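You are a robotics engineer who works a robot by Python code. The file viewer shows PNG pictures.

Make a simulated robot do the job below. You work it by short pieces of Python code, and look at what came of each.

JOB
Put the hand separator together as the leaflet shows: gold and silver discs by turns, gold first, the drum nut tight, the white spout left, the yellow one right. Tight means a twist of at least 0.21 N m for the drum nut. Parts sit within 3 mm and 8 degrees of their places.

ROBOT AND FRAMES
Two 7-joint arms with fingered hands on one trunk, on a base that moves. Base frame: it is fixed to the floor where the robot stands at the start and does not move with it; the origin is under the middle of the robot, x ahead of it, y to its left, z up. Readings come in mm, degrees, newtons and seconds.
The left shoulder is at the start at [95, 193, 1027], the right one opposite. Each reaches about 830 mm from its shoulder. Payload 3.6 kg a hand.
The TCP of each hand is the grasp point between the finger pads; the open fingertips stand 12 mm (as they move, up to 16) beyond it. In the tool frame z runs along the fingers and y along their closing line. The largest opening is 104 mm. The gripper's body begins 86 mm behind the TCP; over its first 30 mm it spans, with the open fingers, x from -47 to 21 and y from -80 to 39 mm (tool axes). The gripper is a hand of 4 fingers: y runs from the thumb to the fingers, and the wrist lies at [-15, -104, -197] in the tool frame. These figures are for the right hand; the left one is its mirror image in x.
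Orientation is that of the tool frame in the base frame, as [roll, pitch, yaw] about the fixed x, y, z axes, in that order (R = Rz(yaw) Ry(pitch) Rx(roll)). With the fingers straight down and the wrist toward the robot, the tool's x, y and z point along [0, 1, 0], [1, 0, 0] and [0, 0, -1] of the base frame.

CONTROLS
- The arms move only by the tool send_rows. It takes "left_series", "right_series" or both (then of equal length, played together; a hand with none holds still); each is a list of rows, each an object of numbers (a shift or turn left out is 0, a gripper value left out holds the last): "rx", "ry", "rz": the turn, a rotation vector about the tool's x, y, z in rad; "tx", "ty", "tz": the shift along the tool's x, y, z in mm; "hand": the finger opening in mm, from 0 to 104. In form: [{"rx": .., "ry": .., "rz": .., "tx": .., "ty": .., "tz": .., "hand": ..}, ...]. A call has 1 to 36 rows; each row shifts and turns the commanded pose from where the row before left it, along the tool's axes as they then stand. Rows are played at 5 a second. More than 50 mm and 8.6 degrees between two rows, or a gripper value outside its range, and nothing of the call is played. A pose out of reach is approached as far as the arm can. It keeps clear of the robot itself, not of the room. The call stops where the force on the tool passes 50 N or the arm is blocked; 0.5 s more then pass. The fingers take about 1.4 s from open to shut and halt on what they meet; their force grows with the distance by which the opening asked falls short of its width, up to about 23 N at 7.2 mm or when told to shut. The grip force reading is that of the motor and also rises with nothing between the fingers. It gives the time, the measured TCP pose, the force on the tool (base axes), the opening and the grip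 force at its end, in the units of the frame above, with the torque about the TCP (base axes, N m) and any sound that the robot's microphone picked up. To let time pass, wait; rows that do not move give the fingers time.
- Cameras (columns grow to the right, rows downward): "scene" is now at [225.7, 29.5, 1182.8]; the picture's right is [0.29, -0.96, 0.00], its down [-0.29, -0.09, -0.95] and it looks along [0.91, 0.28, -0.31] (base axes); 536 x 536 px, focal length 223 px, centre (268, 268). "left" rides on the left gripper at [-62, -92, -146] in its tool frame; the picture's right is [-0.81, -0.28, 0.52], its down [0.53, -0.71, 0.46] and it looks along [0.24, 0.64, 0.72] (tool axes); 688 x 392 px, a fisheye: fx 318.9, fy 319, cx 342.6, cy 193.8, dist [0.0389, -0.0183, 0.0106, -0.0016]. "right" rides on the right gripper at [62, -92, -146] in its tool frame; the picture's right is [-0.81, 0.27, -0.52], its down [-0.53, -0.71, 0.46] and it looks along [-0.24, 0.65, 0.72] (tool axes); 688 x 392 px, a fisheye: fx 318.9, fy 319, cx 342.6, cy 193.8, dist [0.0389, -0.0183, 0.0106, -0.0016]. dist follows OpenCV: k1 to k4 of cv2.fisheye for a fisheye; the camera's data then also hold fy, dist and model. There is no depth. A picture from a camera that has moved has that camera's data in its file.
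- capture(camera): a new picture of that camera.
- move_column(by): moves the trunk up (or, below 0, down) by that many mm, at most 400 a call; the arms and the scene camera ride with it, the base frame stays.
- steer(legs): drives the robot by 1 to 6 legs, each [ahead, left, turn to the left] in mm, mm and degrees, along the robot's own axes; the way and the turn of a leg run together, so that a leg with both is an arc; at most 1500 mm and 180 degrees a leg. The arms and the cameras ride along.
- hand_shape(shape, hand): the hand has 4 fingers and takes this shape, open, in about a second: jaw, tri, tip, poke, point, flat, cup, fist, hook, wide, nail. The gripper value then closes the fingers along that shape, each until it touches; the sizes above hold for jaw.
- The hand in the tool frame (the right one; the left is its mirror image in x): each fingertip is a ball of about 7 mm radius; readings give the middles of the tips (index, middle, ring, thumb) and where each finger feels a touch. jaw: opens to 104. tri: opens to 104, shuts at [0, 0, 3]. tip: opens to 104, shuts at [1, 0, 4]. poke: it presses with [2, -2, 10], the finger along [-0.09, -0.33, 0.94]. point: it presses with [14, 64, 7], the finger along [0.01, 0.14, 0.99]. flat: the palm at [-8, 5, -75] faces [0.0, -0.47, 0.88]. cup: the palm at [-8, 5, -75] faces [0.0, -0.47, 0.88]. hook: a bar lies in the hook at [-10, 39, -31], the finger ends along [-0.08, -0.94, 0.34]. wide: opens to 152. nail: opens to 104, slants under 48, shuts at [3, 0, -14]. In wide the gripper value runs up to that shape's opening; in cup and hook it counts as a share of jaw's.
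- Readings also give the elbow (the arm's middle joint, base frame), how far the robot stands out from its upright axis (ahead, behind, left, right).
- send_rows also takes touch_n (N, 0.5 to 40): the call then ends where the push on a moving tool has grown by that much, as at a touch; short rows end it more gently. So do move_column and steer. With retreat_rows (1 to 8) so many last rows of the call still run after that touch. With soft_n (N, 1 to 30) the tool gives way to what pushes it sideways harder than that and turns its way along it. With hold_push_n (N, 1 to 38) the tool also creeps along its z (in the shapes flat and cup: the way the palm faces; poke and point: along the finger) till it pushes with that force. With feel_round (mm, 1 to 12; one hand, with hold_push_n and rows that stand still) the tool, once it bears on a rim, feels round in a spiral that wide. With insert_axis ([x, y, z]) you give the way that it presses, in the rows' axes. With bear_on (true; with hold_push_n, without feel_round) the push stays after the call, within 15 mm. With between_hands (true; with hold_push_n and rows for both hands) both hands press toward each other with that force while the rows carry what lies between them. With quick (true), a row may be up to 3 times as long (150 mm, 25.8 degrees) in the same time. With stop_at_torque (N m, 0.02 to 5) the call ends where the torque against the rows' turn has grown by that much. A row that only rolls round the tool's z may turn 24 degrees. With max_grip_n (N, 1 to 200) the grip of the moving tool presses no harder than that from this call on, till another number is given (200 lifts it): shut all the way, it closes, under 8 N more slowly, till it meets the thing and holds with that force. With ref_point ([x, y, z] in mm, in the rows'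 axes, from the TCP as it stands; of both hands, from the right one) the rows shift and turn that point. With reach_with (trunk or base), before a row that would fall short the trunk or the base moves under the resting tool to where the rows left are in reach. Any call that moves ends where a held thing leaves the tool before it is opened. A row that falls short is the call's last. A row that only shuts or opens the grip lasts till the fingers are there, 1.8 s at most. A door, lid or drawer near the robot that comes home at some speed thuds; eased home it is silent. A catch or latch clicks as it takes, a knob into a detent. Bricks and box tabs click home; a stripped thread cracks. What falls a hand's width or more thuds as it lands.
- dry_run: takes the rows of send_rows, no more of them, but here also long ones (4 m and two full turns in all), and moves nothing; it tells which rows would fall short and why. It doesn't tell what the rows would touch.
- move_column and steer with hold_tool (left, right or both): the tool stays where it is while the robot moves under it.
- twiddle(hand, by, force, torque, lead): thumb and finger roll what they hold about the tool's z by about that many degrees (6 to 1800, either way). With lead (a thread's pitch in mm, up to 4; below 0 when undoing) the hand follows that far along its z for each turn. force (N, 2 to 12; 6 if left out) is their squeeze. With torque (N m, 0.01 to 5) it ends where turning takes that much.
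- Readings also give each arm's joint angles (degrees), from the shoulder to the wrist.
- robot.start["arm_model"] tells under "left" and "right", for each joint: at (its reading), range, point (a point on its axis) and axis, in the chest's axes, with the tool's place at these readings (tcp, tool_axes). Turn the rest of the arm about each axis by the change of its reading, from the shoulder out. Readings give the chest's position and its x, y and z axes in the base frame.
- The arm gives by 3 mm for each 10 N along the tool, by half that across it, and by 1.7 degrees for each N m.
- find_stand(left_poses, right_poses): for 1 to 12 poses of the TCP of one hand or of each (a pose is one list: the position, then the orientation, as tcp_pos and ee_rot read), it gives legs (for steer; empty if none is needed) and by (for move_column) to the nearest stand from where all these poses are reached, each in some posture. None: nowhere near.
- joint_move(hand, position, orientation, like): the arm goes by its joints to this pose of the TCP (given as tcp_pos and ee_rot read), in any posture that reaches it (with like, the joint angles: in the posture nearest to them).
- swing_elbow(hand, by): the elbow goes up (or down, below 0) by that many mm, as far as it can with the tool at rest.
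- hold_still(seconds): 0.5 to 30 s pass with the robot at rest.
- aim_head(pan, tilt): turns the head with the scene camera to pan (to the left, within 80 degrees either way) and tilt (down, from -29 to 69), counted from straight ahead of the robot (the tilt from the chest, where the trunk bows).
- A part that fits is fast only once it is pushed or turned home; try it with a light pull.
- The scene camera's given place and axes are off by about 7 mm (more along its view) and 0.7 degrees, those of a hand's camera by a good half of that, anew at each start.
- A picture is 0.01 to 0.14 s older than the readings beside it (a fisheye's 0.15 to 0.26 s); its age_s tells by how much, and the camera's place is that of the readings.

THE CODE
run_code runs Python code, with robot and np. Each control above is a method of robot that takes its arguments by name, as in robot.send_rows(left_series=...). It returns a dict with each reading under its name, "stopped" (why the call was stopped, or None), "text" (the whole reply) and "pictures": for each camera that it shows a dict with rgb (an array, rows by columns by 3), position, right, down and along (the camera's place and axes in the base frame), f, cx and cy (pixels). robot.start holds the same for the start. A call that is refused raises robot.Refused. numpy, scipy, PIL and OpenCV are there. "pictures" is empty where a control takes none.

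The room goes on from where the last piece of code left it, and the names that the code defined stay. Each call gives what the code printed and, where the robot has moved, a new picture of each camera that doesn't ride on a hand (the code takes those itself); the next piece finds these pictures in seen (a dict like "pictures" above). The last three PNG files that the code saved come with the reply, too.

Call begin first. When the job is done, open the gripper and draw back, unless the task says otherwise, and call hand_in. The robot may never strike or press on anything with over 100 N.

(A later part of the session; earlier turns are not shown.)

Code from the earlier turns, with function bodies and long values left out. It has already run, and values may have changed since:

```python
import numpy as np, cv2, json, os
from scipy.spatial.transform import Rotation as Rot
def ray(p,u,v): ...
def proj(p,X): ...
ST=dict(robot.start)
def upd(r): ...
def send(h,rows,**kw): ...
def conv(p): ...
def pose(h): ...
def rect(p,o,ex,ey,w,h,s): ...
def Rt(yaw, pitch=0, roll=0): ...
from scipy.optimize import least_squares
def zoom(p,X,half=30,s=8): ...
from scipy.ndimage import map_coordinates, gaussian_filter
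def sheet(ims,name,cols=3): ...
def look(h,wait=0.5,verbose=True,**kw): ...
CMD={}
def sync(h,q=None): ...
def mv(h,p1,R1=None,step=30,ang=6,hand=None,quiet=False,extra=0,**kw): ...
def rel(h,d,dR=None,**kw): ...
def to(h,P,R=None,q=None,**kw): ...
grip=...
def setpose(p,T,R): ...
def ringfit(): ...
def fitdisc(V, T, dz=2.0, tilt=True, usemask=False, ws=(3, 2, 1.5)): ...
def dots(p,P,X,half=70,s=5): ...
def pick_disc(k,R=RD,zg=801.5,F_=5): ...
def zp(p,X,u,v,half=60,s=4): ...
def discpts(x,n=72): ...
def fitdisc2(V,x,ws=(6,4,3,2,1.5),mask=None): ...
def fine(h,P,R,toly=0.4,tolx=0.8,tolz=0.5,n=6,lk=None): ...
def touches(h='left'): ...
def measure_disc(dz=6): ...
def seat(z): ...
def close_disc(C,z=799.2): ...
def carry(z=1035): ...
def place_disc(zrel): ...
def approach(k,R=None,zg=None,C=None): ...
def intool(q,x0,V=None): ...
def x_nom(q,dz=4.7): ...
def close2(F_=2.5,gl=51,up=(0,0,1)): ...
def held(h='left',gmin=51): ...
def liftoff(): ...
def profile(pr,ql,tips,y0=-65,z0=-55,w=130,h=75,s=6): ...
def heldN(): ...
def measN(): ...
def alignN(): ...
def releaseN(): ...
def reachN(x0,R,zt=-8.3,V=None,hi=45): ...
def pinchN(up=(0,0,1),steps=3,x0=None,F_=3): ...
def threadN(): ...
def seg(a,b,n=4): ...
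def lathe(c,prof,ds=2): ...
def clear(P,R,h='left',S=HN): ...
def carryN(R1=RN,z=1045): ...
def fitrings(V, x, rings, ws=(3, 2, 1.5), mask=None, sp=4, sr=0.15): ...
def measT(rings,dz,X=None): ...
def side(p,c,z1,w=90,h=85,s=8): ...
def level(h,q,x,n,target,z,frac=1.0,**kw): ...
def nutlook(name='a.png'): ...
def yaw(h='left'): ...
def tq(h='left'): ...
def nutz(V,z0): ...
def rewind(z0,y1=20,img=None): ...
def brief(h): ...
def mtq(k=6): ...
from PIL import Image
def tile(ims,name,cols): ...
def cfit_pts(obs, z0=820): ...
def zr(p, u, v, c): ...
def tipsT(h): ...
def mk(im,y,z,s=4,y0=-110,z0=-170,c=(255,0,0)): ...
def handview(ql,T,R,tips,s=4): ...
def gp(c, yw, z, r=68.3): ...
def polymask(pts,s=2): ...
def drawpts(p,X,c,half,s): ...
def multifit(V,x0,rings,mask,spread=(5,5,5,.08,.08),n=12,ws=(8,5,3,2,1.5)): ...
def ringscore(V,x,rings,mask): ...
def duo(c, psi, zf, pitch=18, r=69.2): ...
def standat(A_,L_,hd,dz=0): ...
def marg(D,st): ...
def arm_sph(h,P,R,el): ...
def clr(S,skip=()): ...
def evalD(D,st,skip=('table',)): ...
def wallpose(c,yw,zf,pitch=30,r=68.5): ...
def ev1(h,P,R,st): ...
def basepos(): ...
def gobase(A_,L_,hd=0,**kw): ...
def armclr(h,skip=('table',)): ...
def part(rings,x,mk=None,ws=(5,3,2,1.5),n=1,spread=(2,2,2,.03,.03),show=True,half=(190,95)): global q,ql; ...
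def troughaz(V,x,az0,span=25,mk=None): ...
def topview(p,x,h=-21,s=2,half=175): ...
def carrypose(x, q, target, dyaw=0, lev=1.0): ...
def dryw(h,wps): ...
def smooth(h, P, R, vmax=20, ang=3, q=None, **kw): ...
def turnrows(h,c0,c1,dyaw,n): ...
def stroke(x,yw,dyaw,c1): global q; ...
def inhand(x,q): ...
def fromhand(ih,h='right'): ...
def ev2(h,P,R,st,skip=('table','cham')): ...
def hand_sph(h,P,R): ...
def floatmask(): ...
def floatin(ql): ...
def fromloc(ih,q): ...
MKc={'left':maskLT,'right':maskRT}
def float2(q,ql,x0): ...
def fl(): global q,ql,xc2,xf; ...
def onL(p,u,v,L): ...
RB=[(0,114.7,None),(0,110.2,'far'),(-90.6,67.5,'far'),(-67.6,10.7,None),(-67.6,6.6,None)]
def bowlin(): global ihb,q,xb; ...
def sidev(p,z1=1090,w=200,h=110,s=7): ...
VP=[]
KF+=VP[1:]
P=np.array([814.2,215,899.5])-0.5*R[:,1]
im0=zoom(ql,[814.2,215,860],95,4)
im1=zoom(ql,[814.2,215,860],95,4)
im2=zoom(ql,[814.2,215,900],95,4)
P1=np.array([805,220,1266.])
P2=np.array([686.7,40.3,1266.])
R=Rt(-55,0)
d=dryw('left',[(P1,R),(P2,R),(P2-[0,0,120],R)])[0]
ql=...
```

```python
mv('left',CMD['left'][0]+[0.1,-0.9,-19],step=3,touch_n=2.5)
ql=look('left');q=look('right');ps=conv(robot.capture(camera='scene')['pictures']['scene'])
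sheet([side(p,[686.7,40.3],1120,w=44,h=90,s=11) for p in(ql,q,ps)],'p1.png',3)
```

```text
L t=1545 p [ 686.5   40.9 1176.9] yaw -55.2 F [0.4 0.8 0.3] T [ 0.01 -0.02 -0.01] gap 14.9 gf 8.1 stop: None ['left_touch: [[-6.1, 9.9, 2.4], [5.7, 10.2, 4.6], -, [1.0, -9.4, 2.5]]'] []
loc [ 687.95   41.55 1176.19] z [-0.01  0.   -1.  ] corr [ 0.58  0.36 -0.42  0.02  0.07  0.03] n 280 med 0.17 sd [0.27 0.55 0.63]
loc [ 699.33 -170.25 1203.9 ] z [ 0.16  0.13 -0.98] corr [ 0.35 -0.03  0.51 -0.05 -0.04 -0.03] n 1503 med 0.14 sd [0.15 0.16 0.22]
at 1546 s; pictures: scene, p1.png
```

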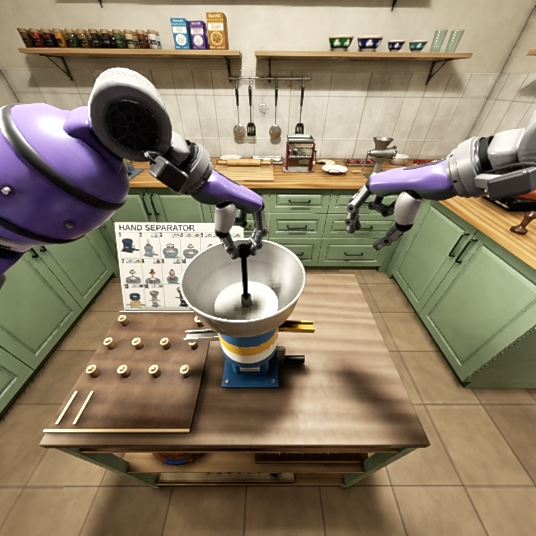

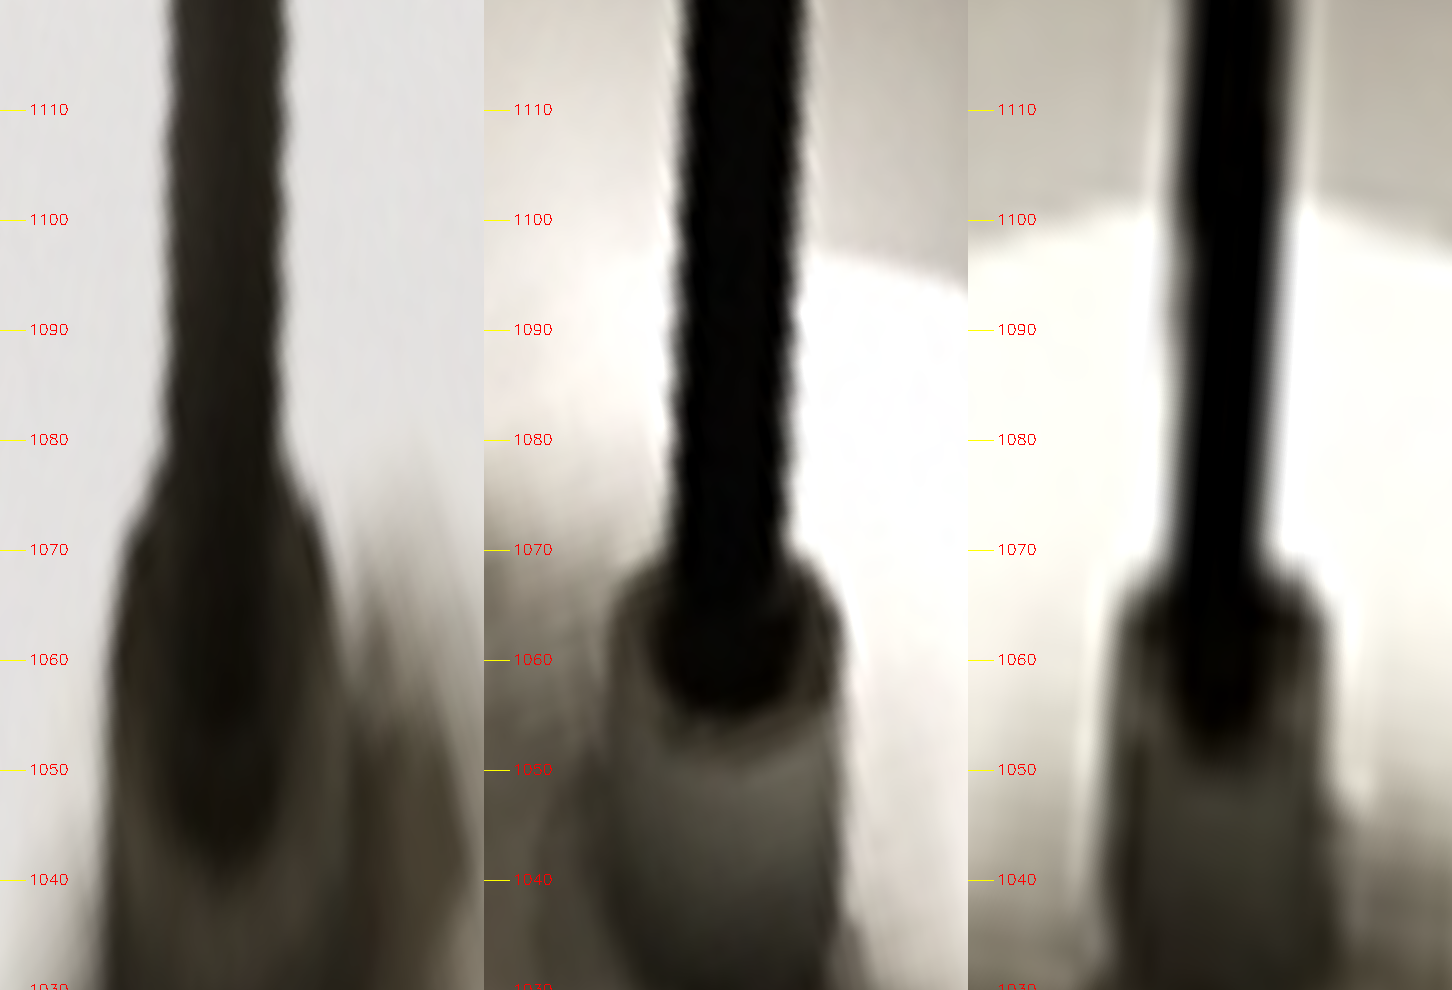

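```python
def rodfit(V,zs,c=(686.7,40.3)):
    A=[];b=[]
    for p in V:
        dv=np.array([c[0],c[1],0])-p['position']*[1,1,0];dv/=np.linalg.norm(dv);ex=np.array([dv[1],-dv[0],0])
        for z in zs:
            s=np.arange(-16,16.01,0.2);X=np.array([c[0],c[1],z])+s[:,None]*ex;uv=proj(p,X)
            g=map_coordinates(p['rgb'].astype(float).mean(2),[uv[:,1],uv[:,0]],order=1);k=g.argmin();lo=g[k]
            hl=(g[:max(k-30,1)].max()+lo)/2 if k>30 else 999;hr=(g[k+30:].max()+lo)/2 if k<len(g)-31 else 999
            i=k
            while i>0 and g[i]<hl: i-=1
            j=k
            while j<len(g)-1 and g[j]<hr: j+=1
            w=s[j]-s[i]
            if 8<w<12.5:
                o,d=ray(p,*proj(p,np.array([c[0],c[1],z])+(s[i]+s[j])/2*ex)[0]);nrm=np.array([d[1],-d[0]]);nrm/=np.linalg.norm(nrm)
                A.append([*nrm,*(nrm*(z-1060))]);b.append(nrm@o[:2])
    A=np.array(A);b=np.array(b);s=least_squares(lambda x:A@x-b,[c[0],c[1],0,0],loss='cauchy',f_scale=0.3);return s.x,len(b),np.median(np.abs(s.fun))
z0=CMD['left'][0][2]
r=mv('left',CMD['left'][0]+[-0.6,0.3,-33],step=2,touch_n=2)
print('travel',z0-pose('left')[0][2])
ql=look('left');q=look('right')
x_,n_,m_=rodfit([ql,q],np.arange(1082,1122,2.5));print(x_[:2].round(2),np.degrees(x_[2:]).round(2),n_,m_)
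sheet([side(p,[686.7,40.3],1165,w=60,h=140,s=7) for p in(ql,q)],'p1.png',2)
```

```text
resync
L t=1549 p [ 687.5   41.8 1151.4] yaw -55.3 F [ 0.8 -0.2  0.5] T [ 0.    0.   -0.01] gap 15.2 gf 6.4 stop: stopped in row 16 (left hand): the force on the tool changed by as much as was asked; the commanded pose now lies on the row's line, as far along as the tool got ['left_touch: [[-6.0, 10.1, 3.8], [5.8, 9.6, 4.1], -, [1.0, -8.7, 3.0]]'] []
travel 25.59999999999991
loc [ 687.54   42.3  1151.  ] z [-0.01  0.01 -1.  ] corr [-0.08  0.01 -0.36  0.07 -0.01  0.09] n 304 med 0.18 sd [0.54 0.6  0.63]
loc [ 699.2  -170.06 1203.7 ] z [ 0.16  0.13 -0.98] corr [ 0.31  0.14  0.26 -0.04 -0.05 -0.04] n 1369 med 0.14 sd [0.13 0.16 0.2 ]
[688.11  42.76] [ 0.6  -1.35] 32 0.05353511058268623
at 1550 s; pictures: scene, p1.png
```

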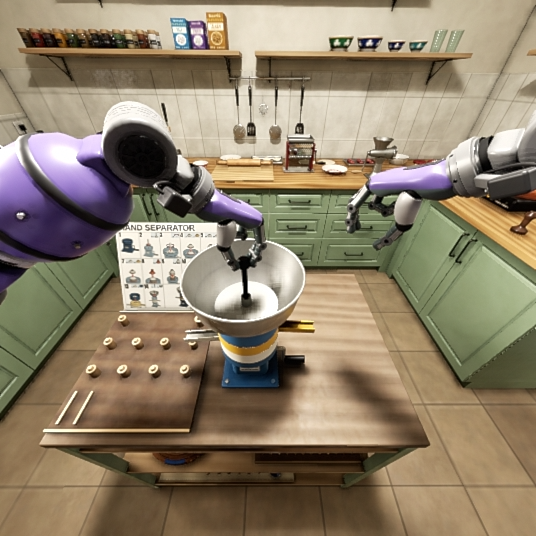

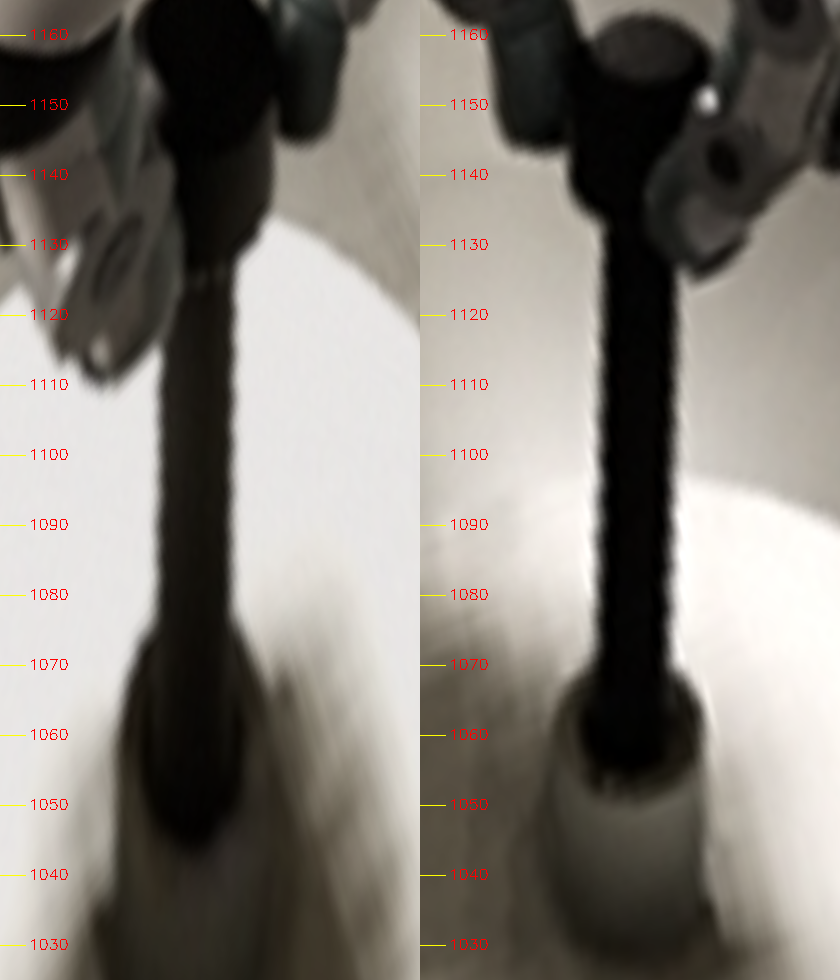

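```python
p0,R0_=pose('left');sync('left')
dR=Rot.from_rotvec([x_[3]*0.9,-x_[2]*0.9,0]).as_matrix();tip=p0-[0,0,111]
print((dR@np.array([x_[2],x_[3],1])).round(3))
mv('left',tip+dR@(p0-tip)+[0,0,-0.5],dR@R0_,step=1,ang=0.5,extra=3)
ql=look('left',verbose=False);q=look('right',verbose=False,wait=0);x_,n_,m_=rodfit([ql,q],np.arange(1082,1122,2.5));print(x_[:2].round(2),np.degrees(x_[2:]).round(2),n_)
for i in range(3):
    mv('left',CMD['left'][0]+[0,0,-0.8],step=1,extra=4)
    f=[t for t in ST['text'].split('\n') if t.startswith('left_mean')]
    if f and eval(f[0].split(':')[1])[2]>1.2: break
ql=look('left',verbose=False);q=look('right',verbose=False,wait=0);x_,n_,m_=rodfit([ql,q],np.arange(1082,1122,2.5));print(x_[:2].round(2),np.degrees(x_[2:]).round(2),n_)
```

```text
[ 0. -0.  1.]
L t=1552 p [ 685.2   44.  1151. ] yaw -55.2 F [ 0.  -0.2  2.8] T [-0.02  0.03 -0.04] gap 13.8 gf 6.8 stop: None ['left_mean force: [0.16, -0.17, 2.77]', 'left_touch: [[-7.3, 10.4, 4.4], [6.0, 11.0, 4.4], -, [0.2, -8.8, 3.1]]'] []
[687.83  42.38] [-0.1  -0.45] 31
L t=1553 p [ 687.4   43.  1150.5] yaw -55.2 F [0.  0.1 1.6] T [0.05 0.   0.  ] gap 14.2 gf 7.2 stop: None ['left_mean force: [-0.43, -0.16, 2.63]', 'left_touch: [[-6.3, 10.2, 3.1], [6.8, 9.5, 4.2], -, [1.0, -9.1, 2.7]]'] []
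[687.86  42.08] [ 0.65 -0.18] 32
at 1554 s; pictures: scene
```

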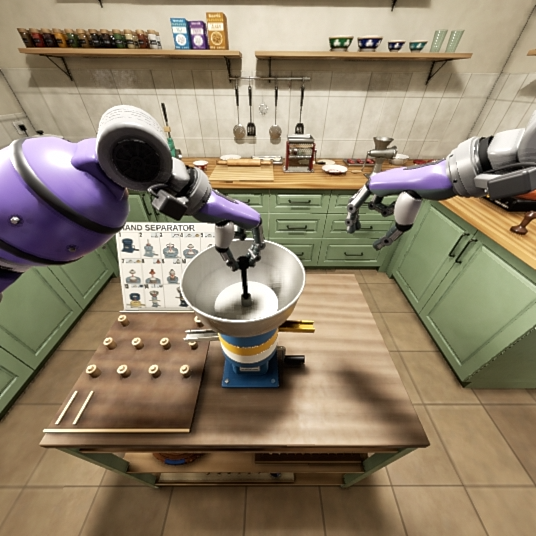

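```python
grip('left',0,3,max_grip_n=2)
send('left',[{'hand':float(g)} for g in(17,21,25,30,35)]+[{},{}]);brief('left')
rel('left',[0,0,40],step=5,touch_n=3)
to('left',(690,200,1240),Rt(-45,10),step=20);print(armclr('left'))
ql=look('left');q=look('right');x_,n_,m_=rodfit([ql,q],np.arange(1082,1122,2.5));print(x_[:2].round(2),np.degrees(x_[2:]).round(2),n_)
xb,nb,X=fitrings([q,ql],[686.7,40.3,1127.3,0,0],RB[:3],mask=MKc,ws=(3,2,1.5),sp=3,sr=0.03);print('bowl',xb.round(2),np.degrees(nb[:2]).round(2))
sheet([side(p,[686.7,40.3],1175,w=60,h=150,s=6) for p in(ql,q)],'p1.png',2);tile([ql['rgb'],q['rgb']],'p3.png',2)
```

```text
L t=1558 p [ 686.8   41.7 1149.1] yaw -55.1 F [-0.1  0.1 -0.4] T [ 0.01 -0.    0.01] gap 32.4 gf 0.0 stop: None ['left_mean force: [-0.11, -0.09, 0.44]'] []
L t=1560 p [ 684.9   43.4 1191.2] yaw -55.1 F [-0.2 -0.3 -0.6] T [-0.02  0.01 -0.01] gap 32.4 gf 0.0 stop: None [] []
L t=1562 p [ 690.6  200.4 1237.7] yaw -45.0 F [ 0.1 -0.7 -0.3] T [ 0.01  0.02 -0.01] gap 32.4 gf 0.1 stop: None [] []
{}
loc [ 689.46  199.23 1238.29] z [ 0.13 -0.12 -0.98] corr [-0.51  0.03  0.3   0.01 -0.02  0.01] n 798 med 0.20 sd [0.22 0.21 0.45]
loc [ 699.22 -170.14 1203.9 ] z [ 0.16  0.13 -0.98] corr [ 0.24  0.08  0.51 -0.06 -0.05 -0.03] n 1553 med 0.13 sd [0.12 0.15 0.2 ]
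[686.78  40.3 ] [ 0.02 -0.08] 32
bowl [ 686.86   40.57 1128.15   -0.01    0.  ] [0.21 0.33]
at 1563 s; pictures: scene, p1.png, p3.png
```

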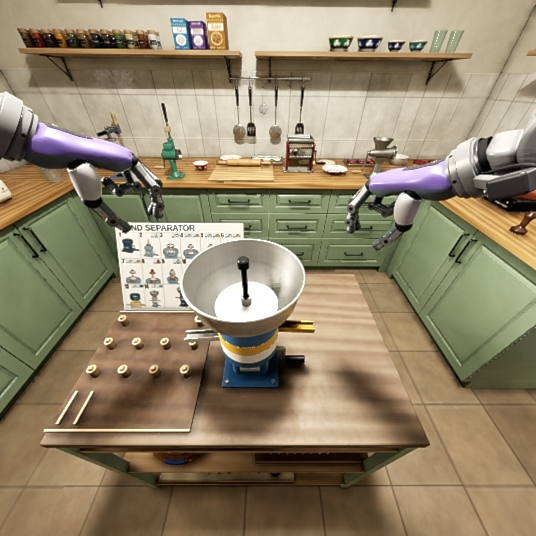

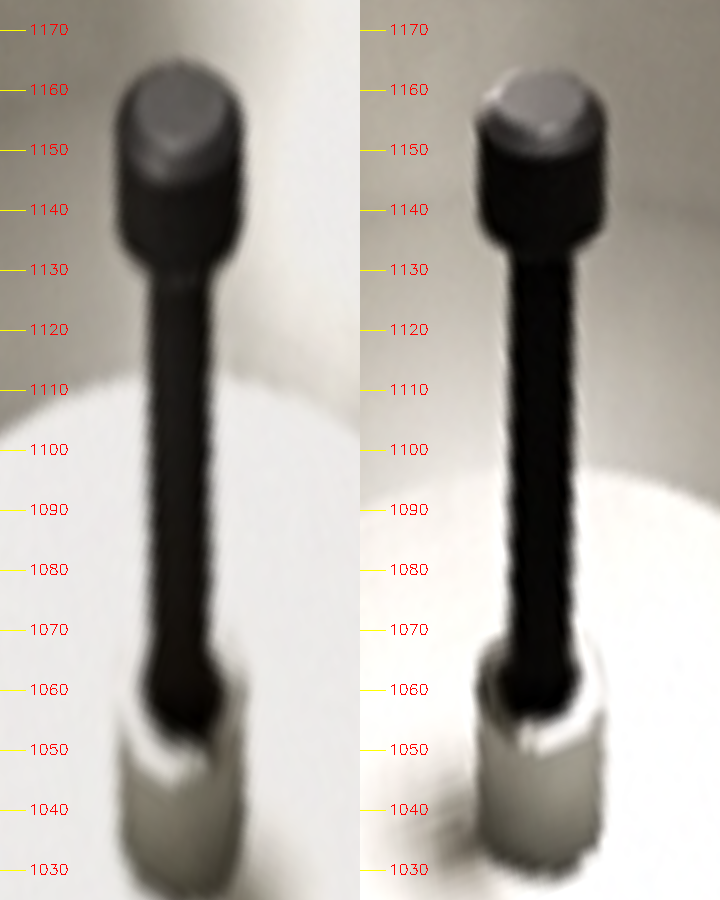

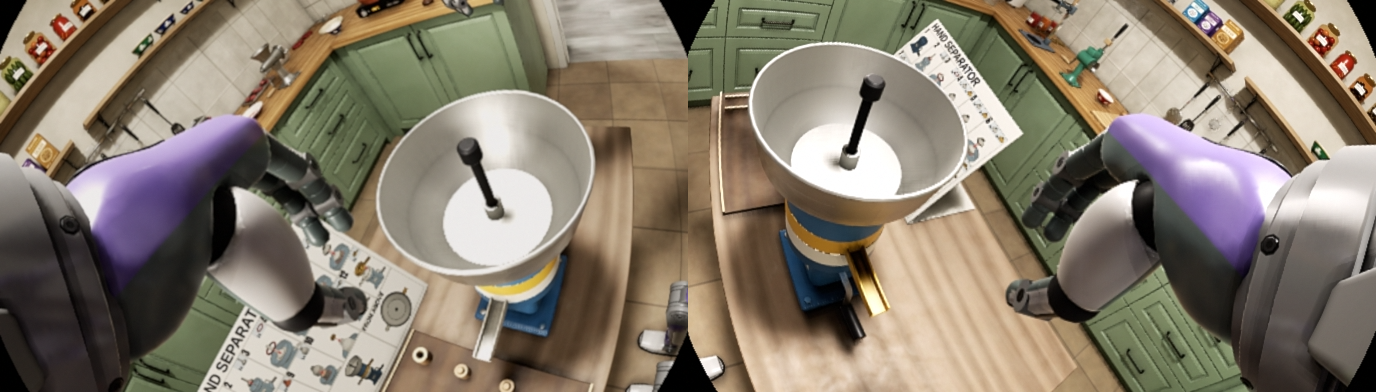

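```python
to('left',(690,330,1150),Rt(-45,15),quiet=True);to('left',(700,340,1030),Rt(-42,25,-10));print(armclr('left'))
to('right',(700,-260,1150),Rt(40,15),quiet=True);to('right',(700,-270,1050),Rt(42,25,10));print(armclr('right'))
ql2=look('left');q2=look('right')
xw=np.array([686.4,40.4,950.8,0,0]);xy=np.array([686.0,40.2,982.7,0,0])
print('white',troughaz([ql],xw,90,span=12),troughaz([ql2],xw,90,span=12))
for z_ in(918.6,950.8,982.7): print(z_,fitrings([q2,ql2],[686.4,40.5,z_,0,0],[(0,71,'near')],mask=MKc,sr=0.01,sp=2,ws=(2,1.5))[0].round(2))
sheet([topview(ql,xw,h=-19),topview(q,xy,h=-17)],'p1.png',2)
sheet([side(p,[686.5,40.5],1190,w=280,h=340,s=2.7) for p in(ql2,q2)],'p2.png',2)
eu=np.array([150,0,259.]);eu/=np.linalg.norm(eu)
best=min((k for k in KF if k['hand']=='left'),key=lambda k:np.linalg.norm(k['position']-[700,300,1000]))
Image.fromarray(rect(best,np.array([885,493,782.])+eu*300,[0,-1,0],-eu,415,300,3)).save('p3.png')
```

```text
L t=1566 p [ 701.7  343.  1029.3] yaw -41.9 F [ 0.4 -0.7  0.3] T [-0.01  0.01  0.  ] gap 32.3 gf 0.1 stop: None [] []
{}
R t=1568 p [ 698. -269. 1045.] yaw 42.0 F [ 0.9 -0.5 -0.1] T [0.03 0.02 0.04] gap 34.9 gf 0.0 stop: None [] []
{}
loc [ 702.27  343.18 1029.39] z [ 0.19 -0.41 -0.89] corr [-0.2   0.12 -0.38 -0.03  0.05 -0.01] n 1782 med 0.13 sd [0.12 0.15 0.14]
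loc [ 699.16 -269.28 1044.8 ] z [ 0.2   0.41 -0.89] corr [ 0.61 -0.29  0.03  0.06 -0.07  0.03] n 1329 med 0.18 sd [0.18 0.16 0.15]
white 93.0 94.0
918.6 [686.4   39.88 918.18  -0.    -0.  ]
950.8 [685.32  40.58 951.21  -0.01   0.  ]
982.7 [686.21  39.75 982.72   0.     0.01]
at 1569 s; pictures: scene, p1.png, p2.png, p3.png
```

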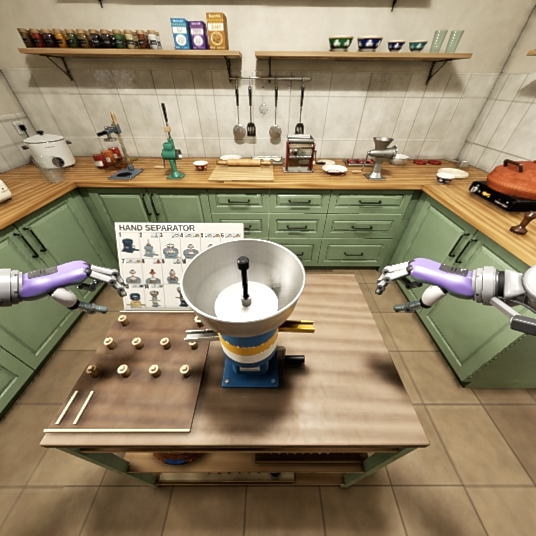

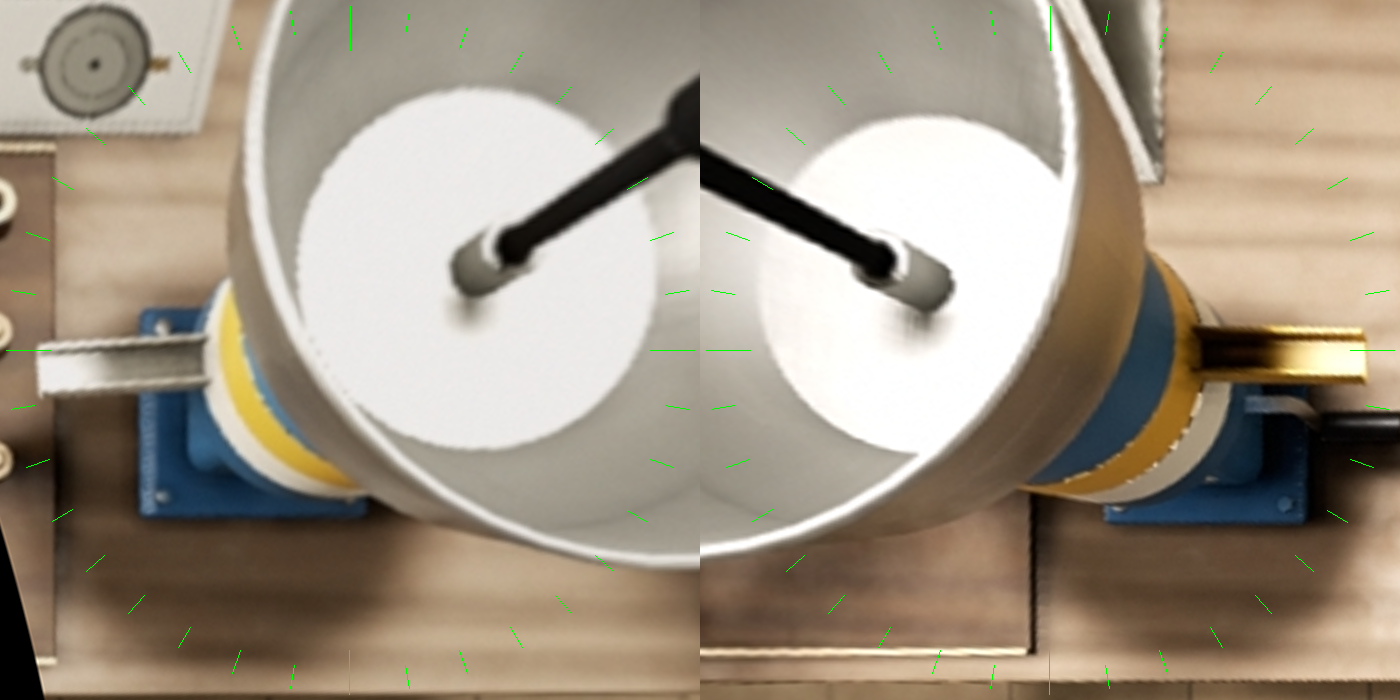

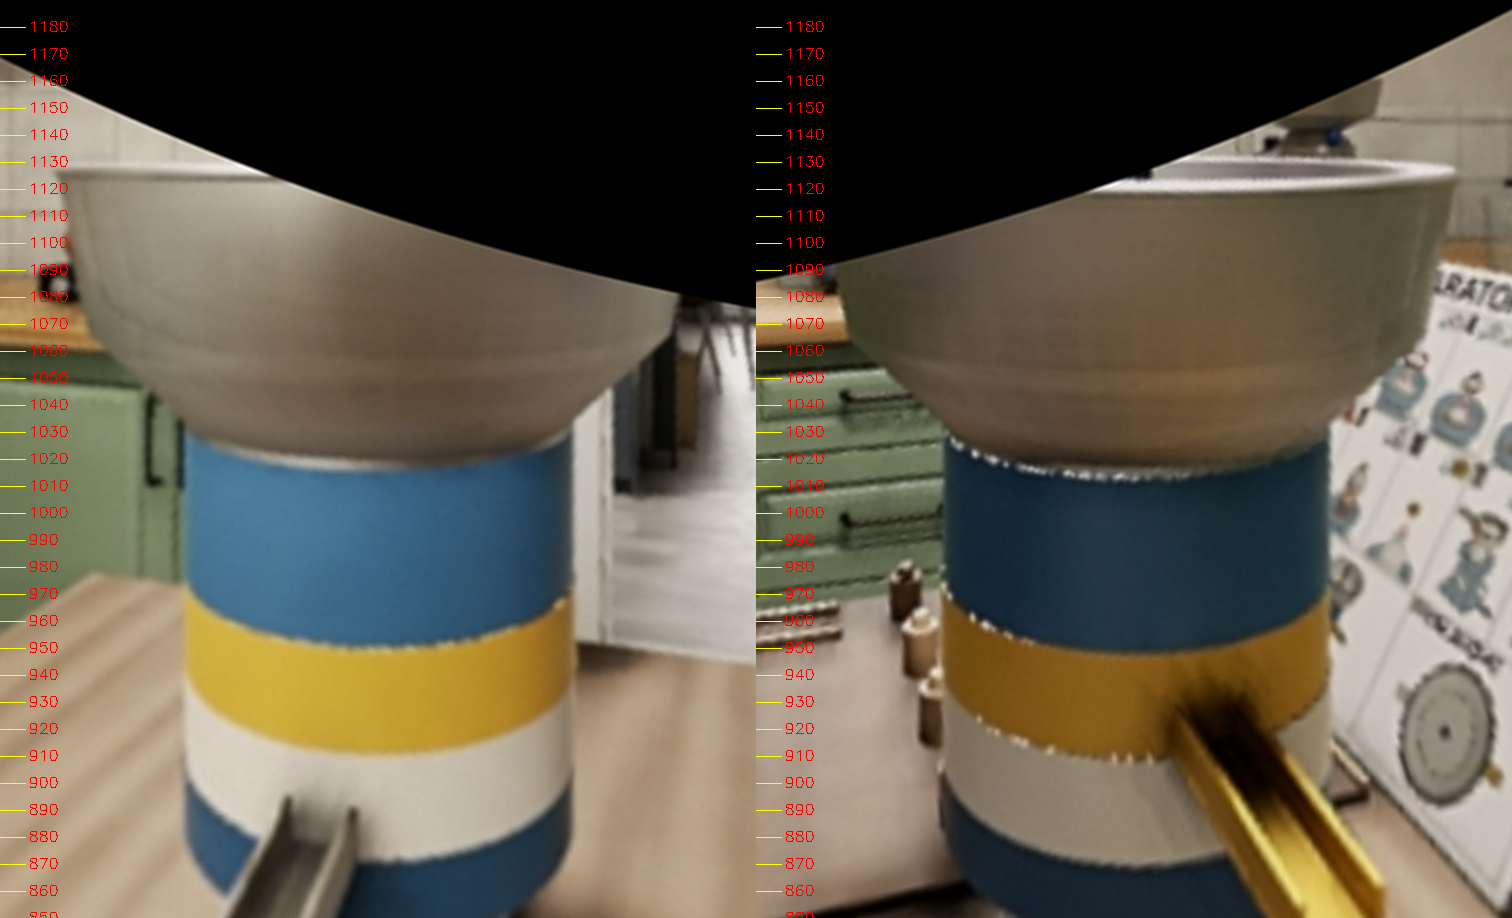

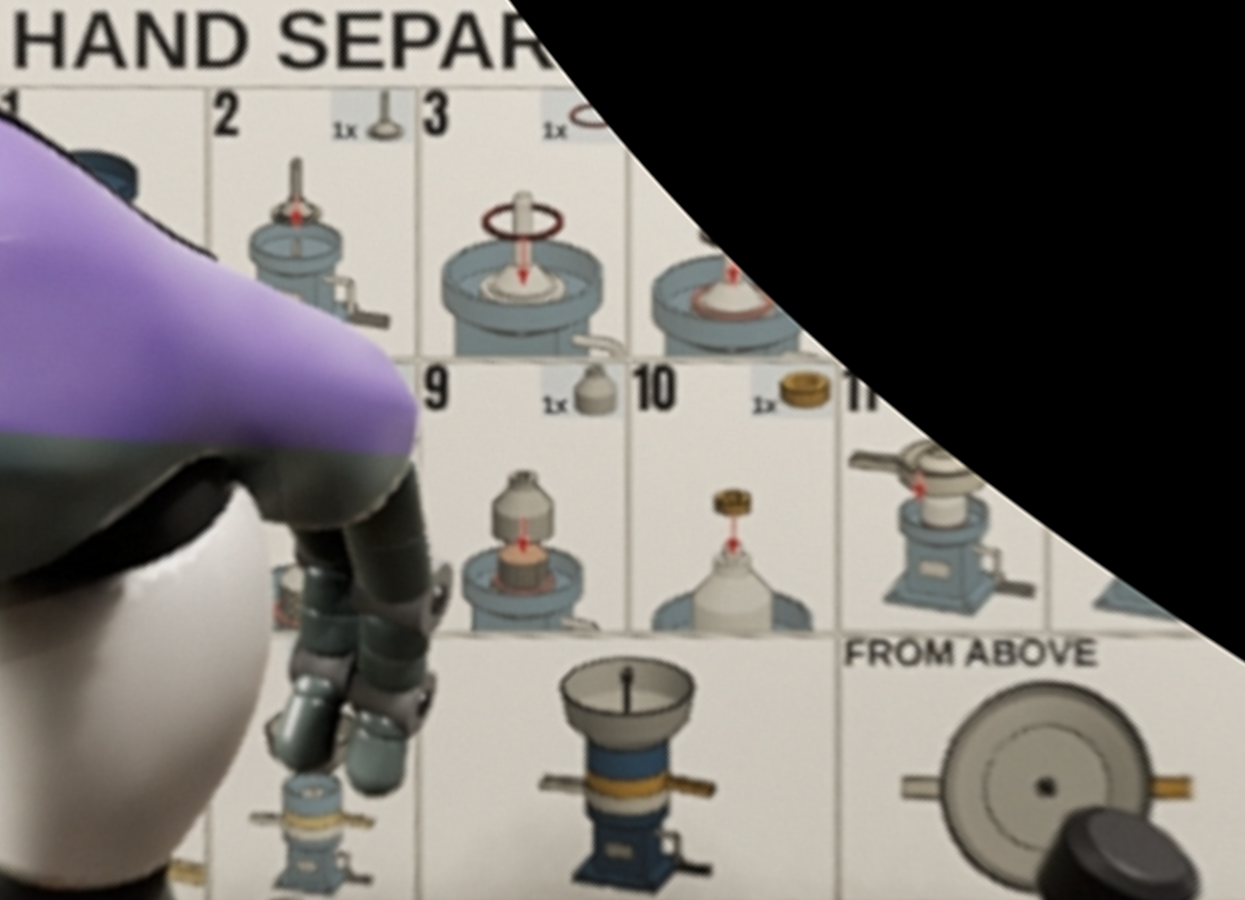

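```python
to('left',(620,370,1110),Rt(-35,15),hand=100);to('right',(620,-320,1110),Rt(35,15),hand=100)
print(armclr('left'),armclr('right'))
gobase(60,-7,-0.4)
upd(robot.hold_still(seconds=3));brief('left');brief('right')
ps=conv(robot.capture(camera='scene')['pictures']['scene'])
Image.fromarray(zoom(ps,[686,41,980],75,6)).save('p1.png')
```

```text
L t=1571 p [ 616.7  367.6 1107.4] yaw -35.1 F [-0.2  0.3  0.4] T [-0.02  0.01  0.01] gap 101.2 gf 0.1 stop: None [] []
R t=1572 p [ 623.6 -318.9 1112. ] yaw 35.0 F [-0.5  1.7  0.3] T [-0.02  0.01  0.  ] gap 97.7 gf 0.2 stop: None [] []
{} {}
[58.1  3.  -0.5] None [  77.   -4. 1276.]
L t=1577 p [ 440.3  366.7 1107.5] yaw -35.2 F [-0.6  0.6  0. ] T [-0.   -0.01 -0.01] gap 101.4 gf 0.1 stop: None ['left_mean force: [-0.18, 0.18, 0.02]'] []
R t=1577 p [ 444.2 -321.  1111.4] yaw 34.8 F [-0.4 -0.3 -0.5] T [ 0.   -0.02  0.01] gap 97.7 gf 0.2 stop: None ['right_mean force: [0.13, 0.07, -0.2]'] []
at 1577 s; pictures: scene, p1.png
```

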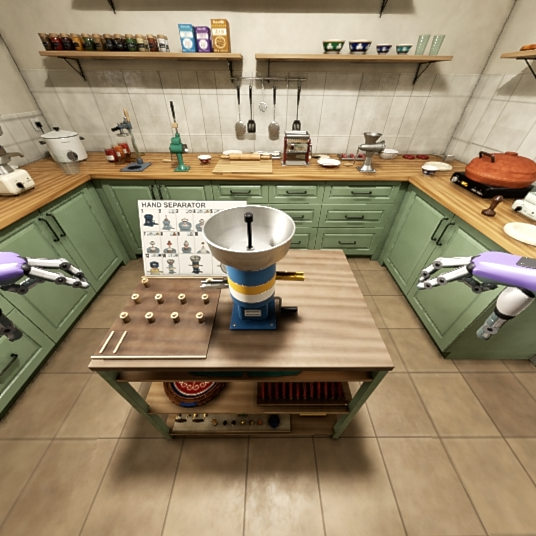

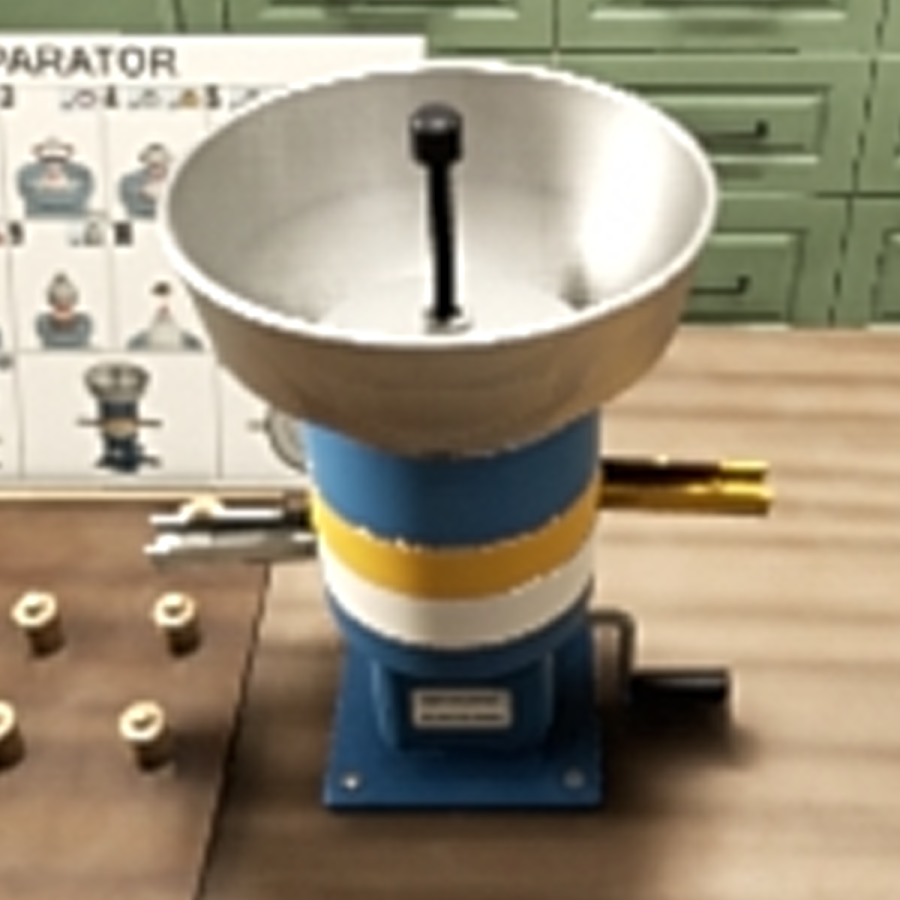

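Request:
hand_in()

```text
Handed in.
```

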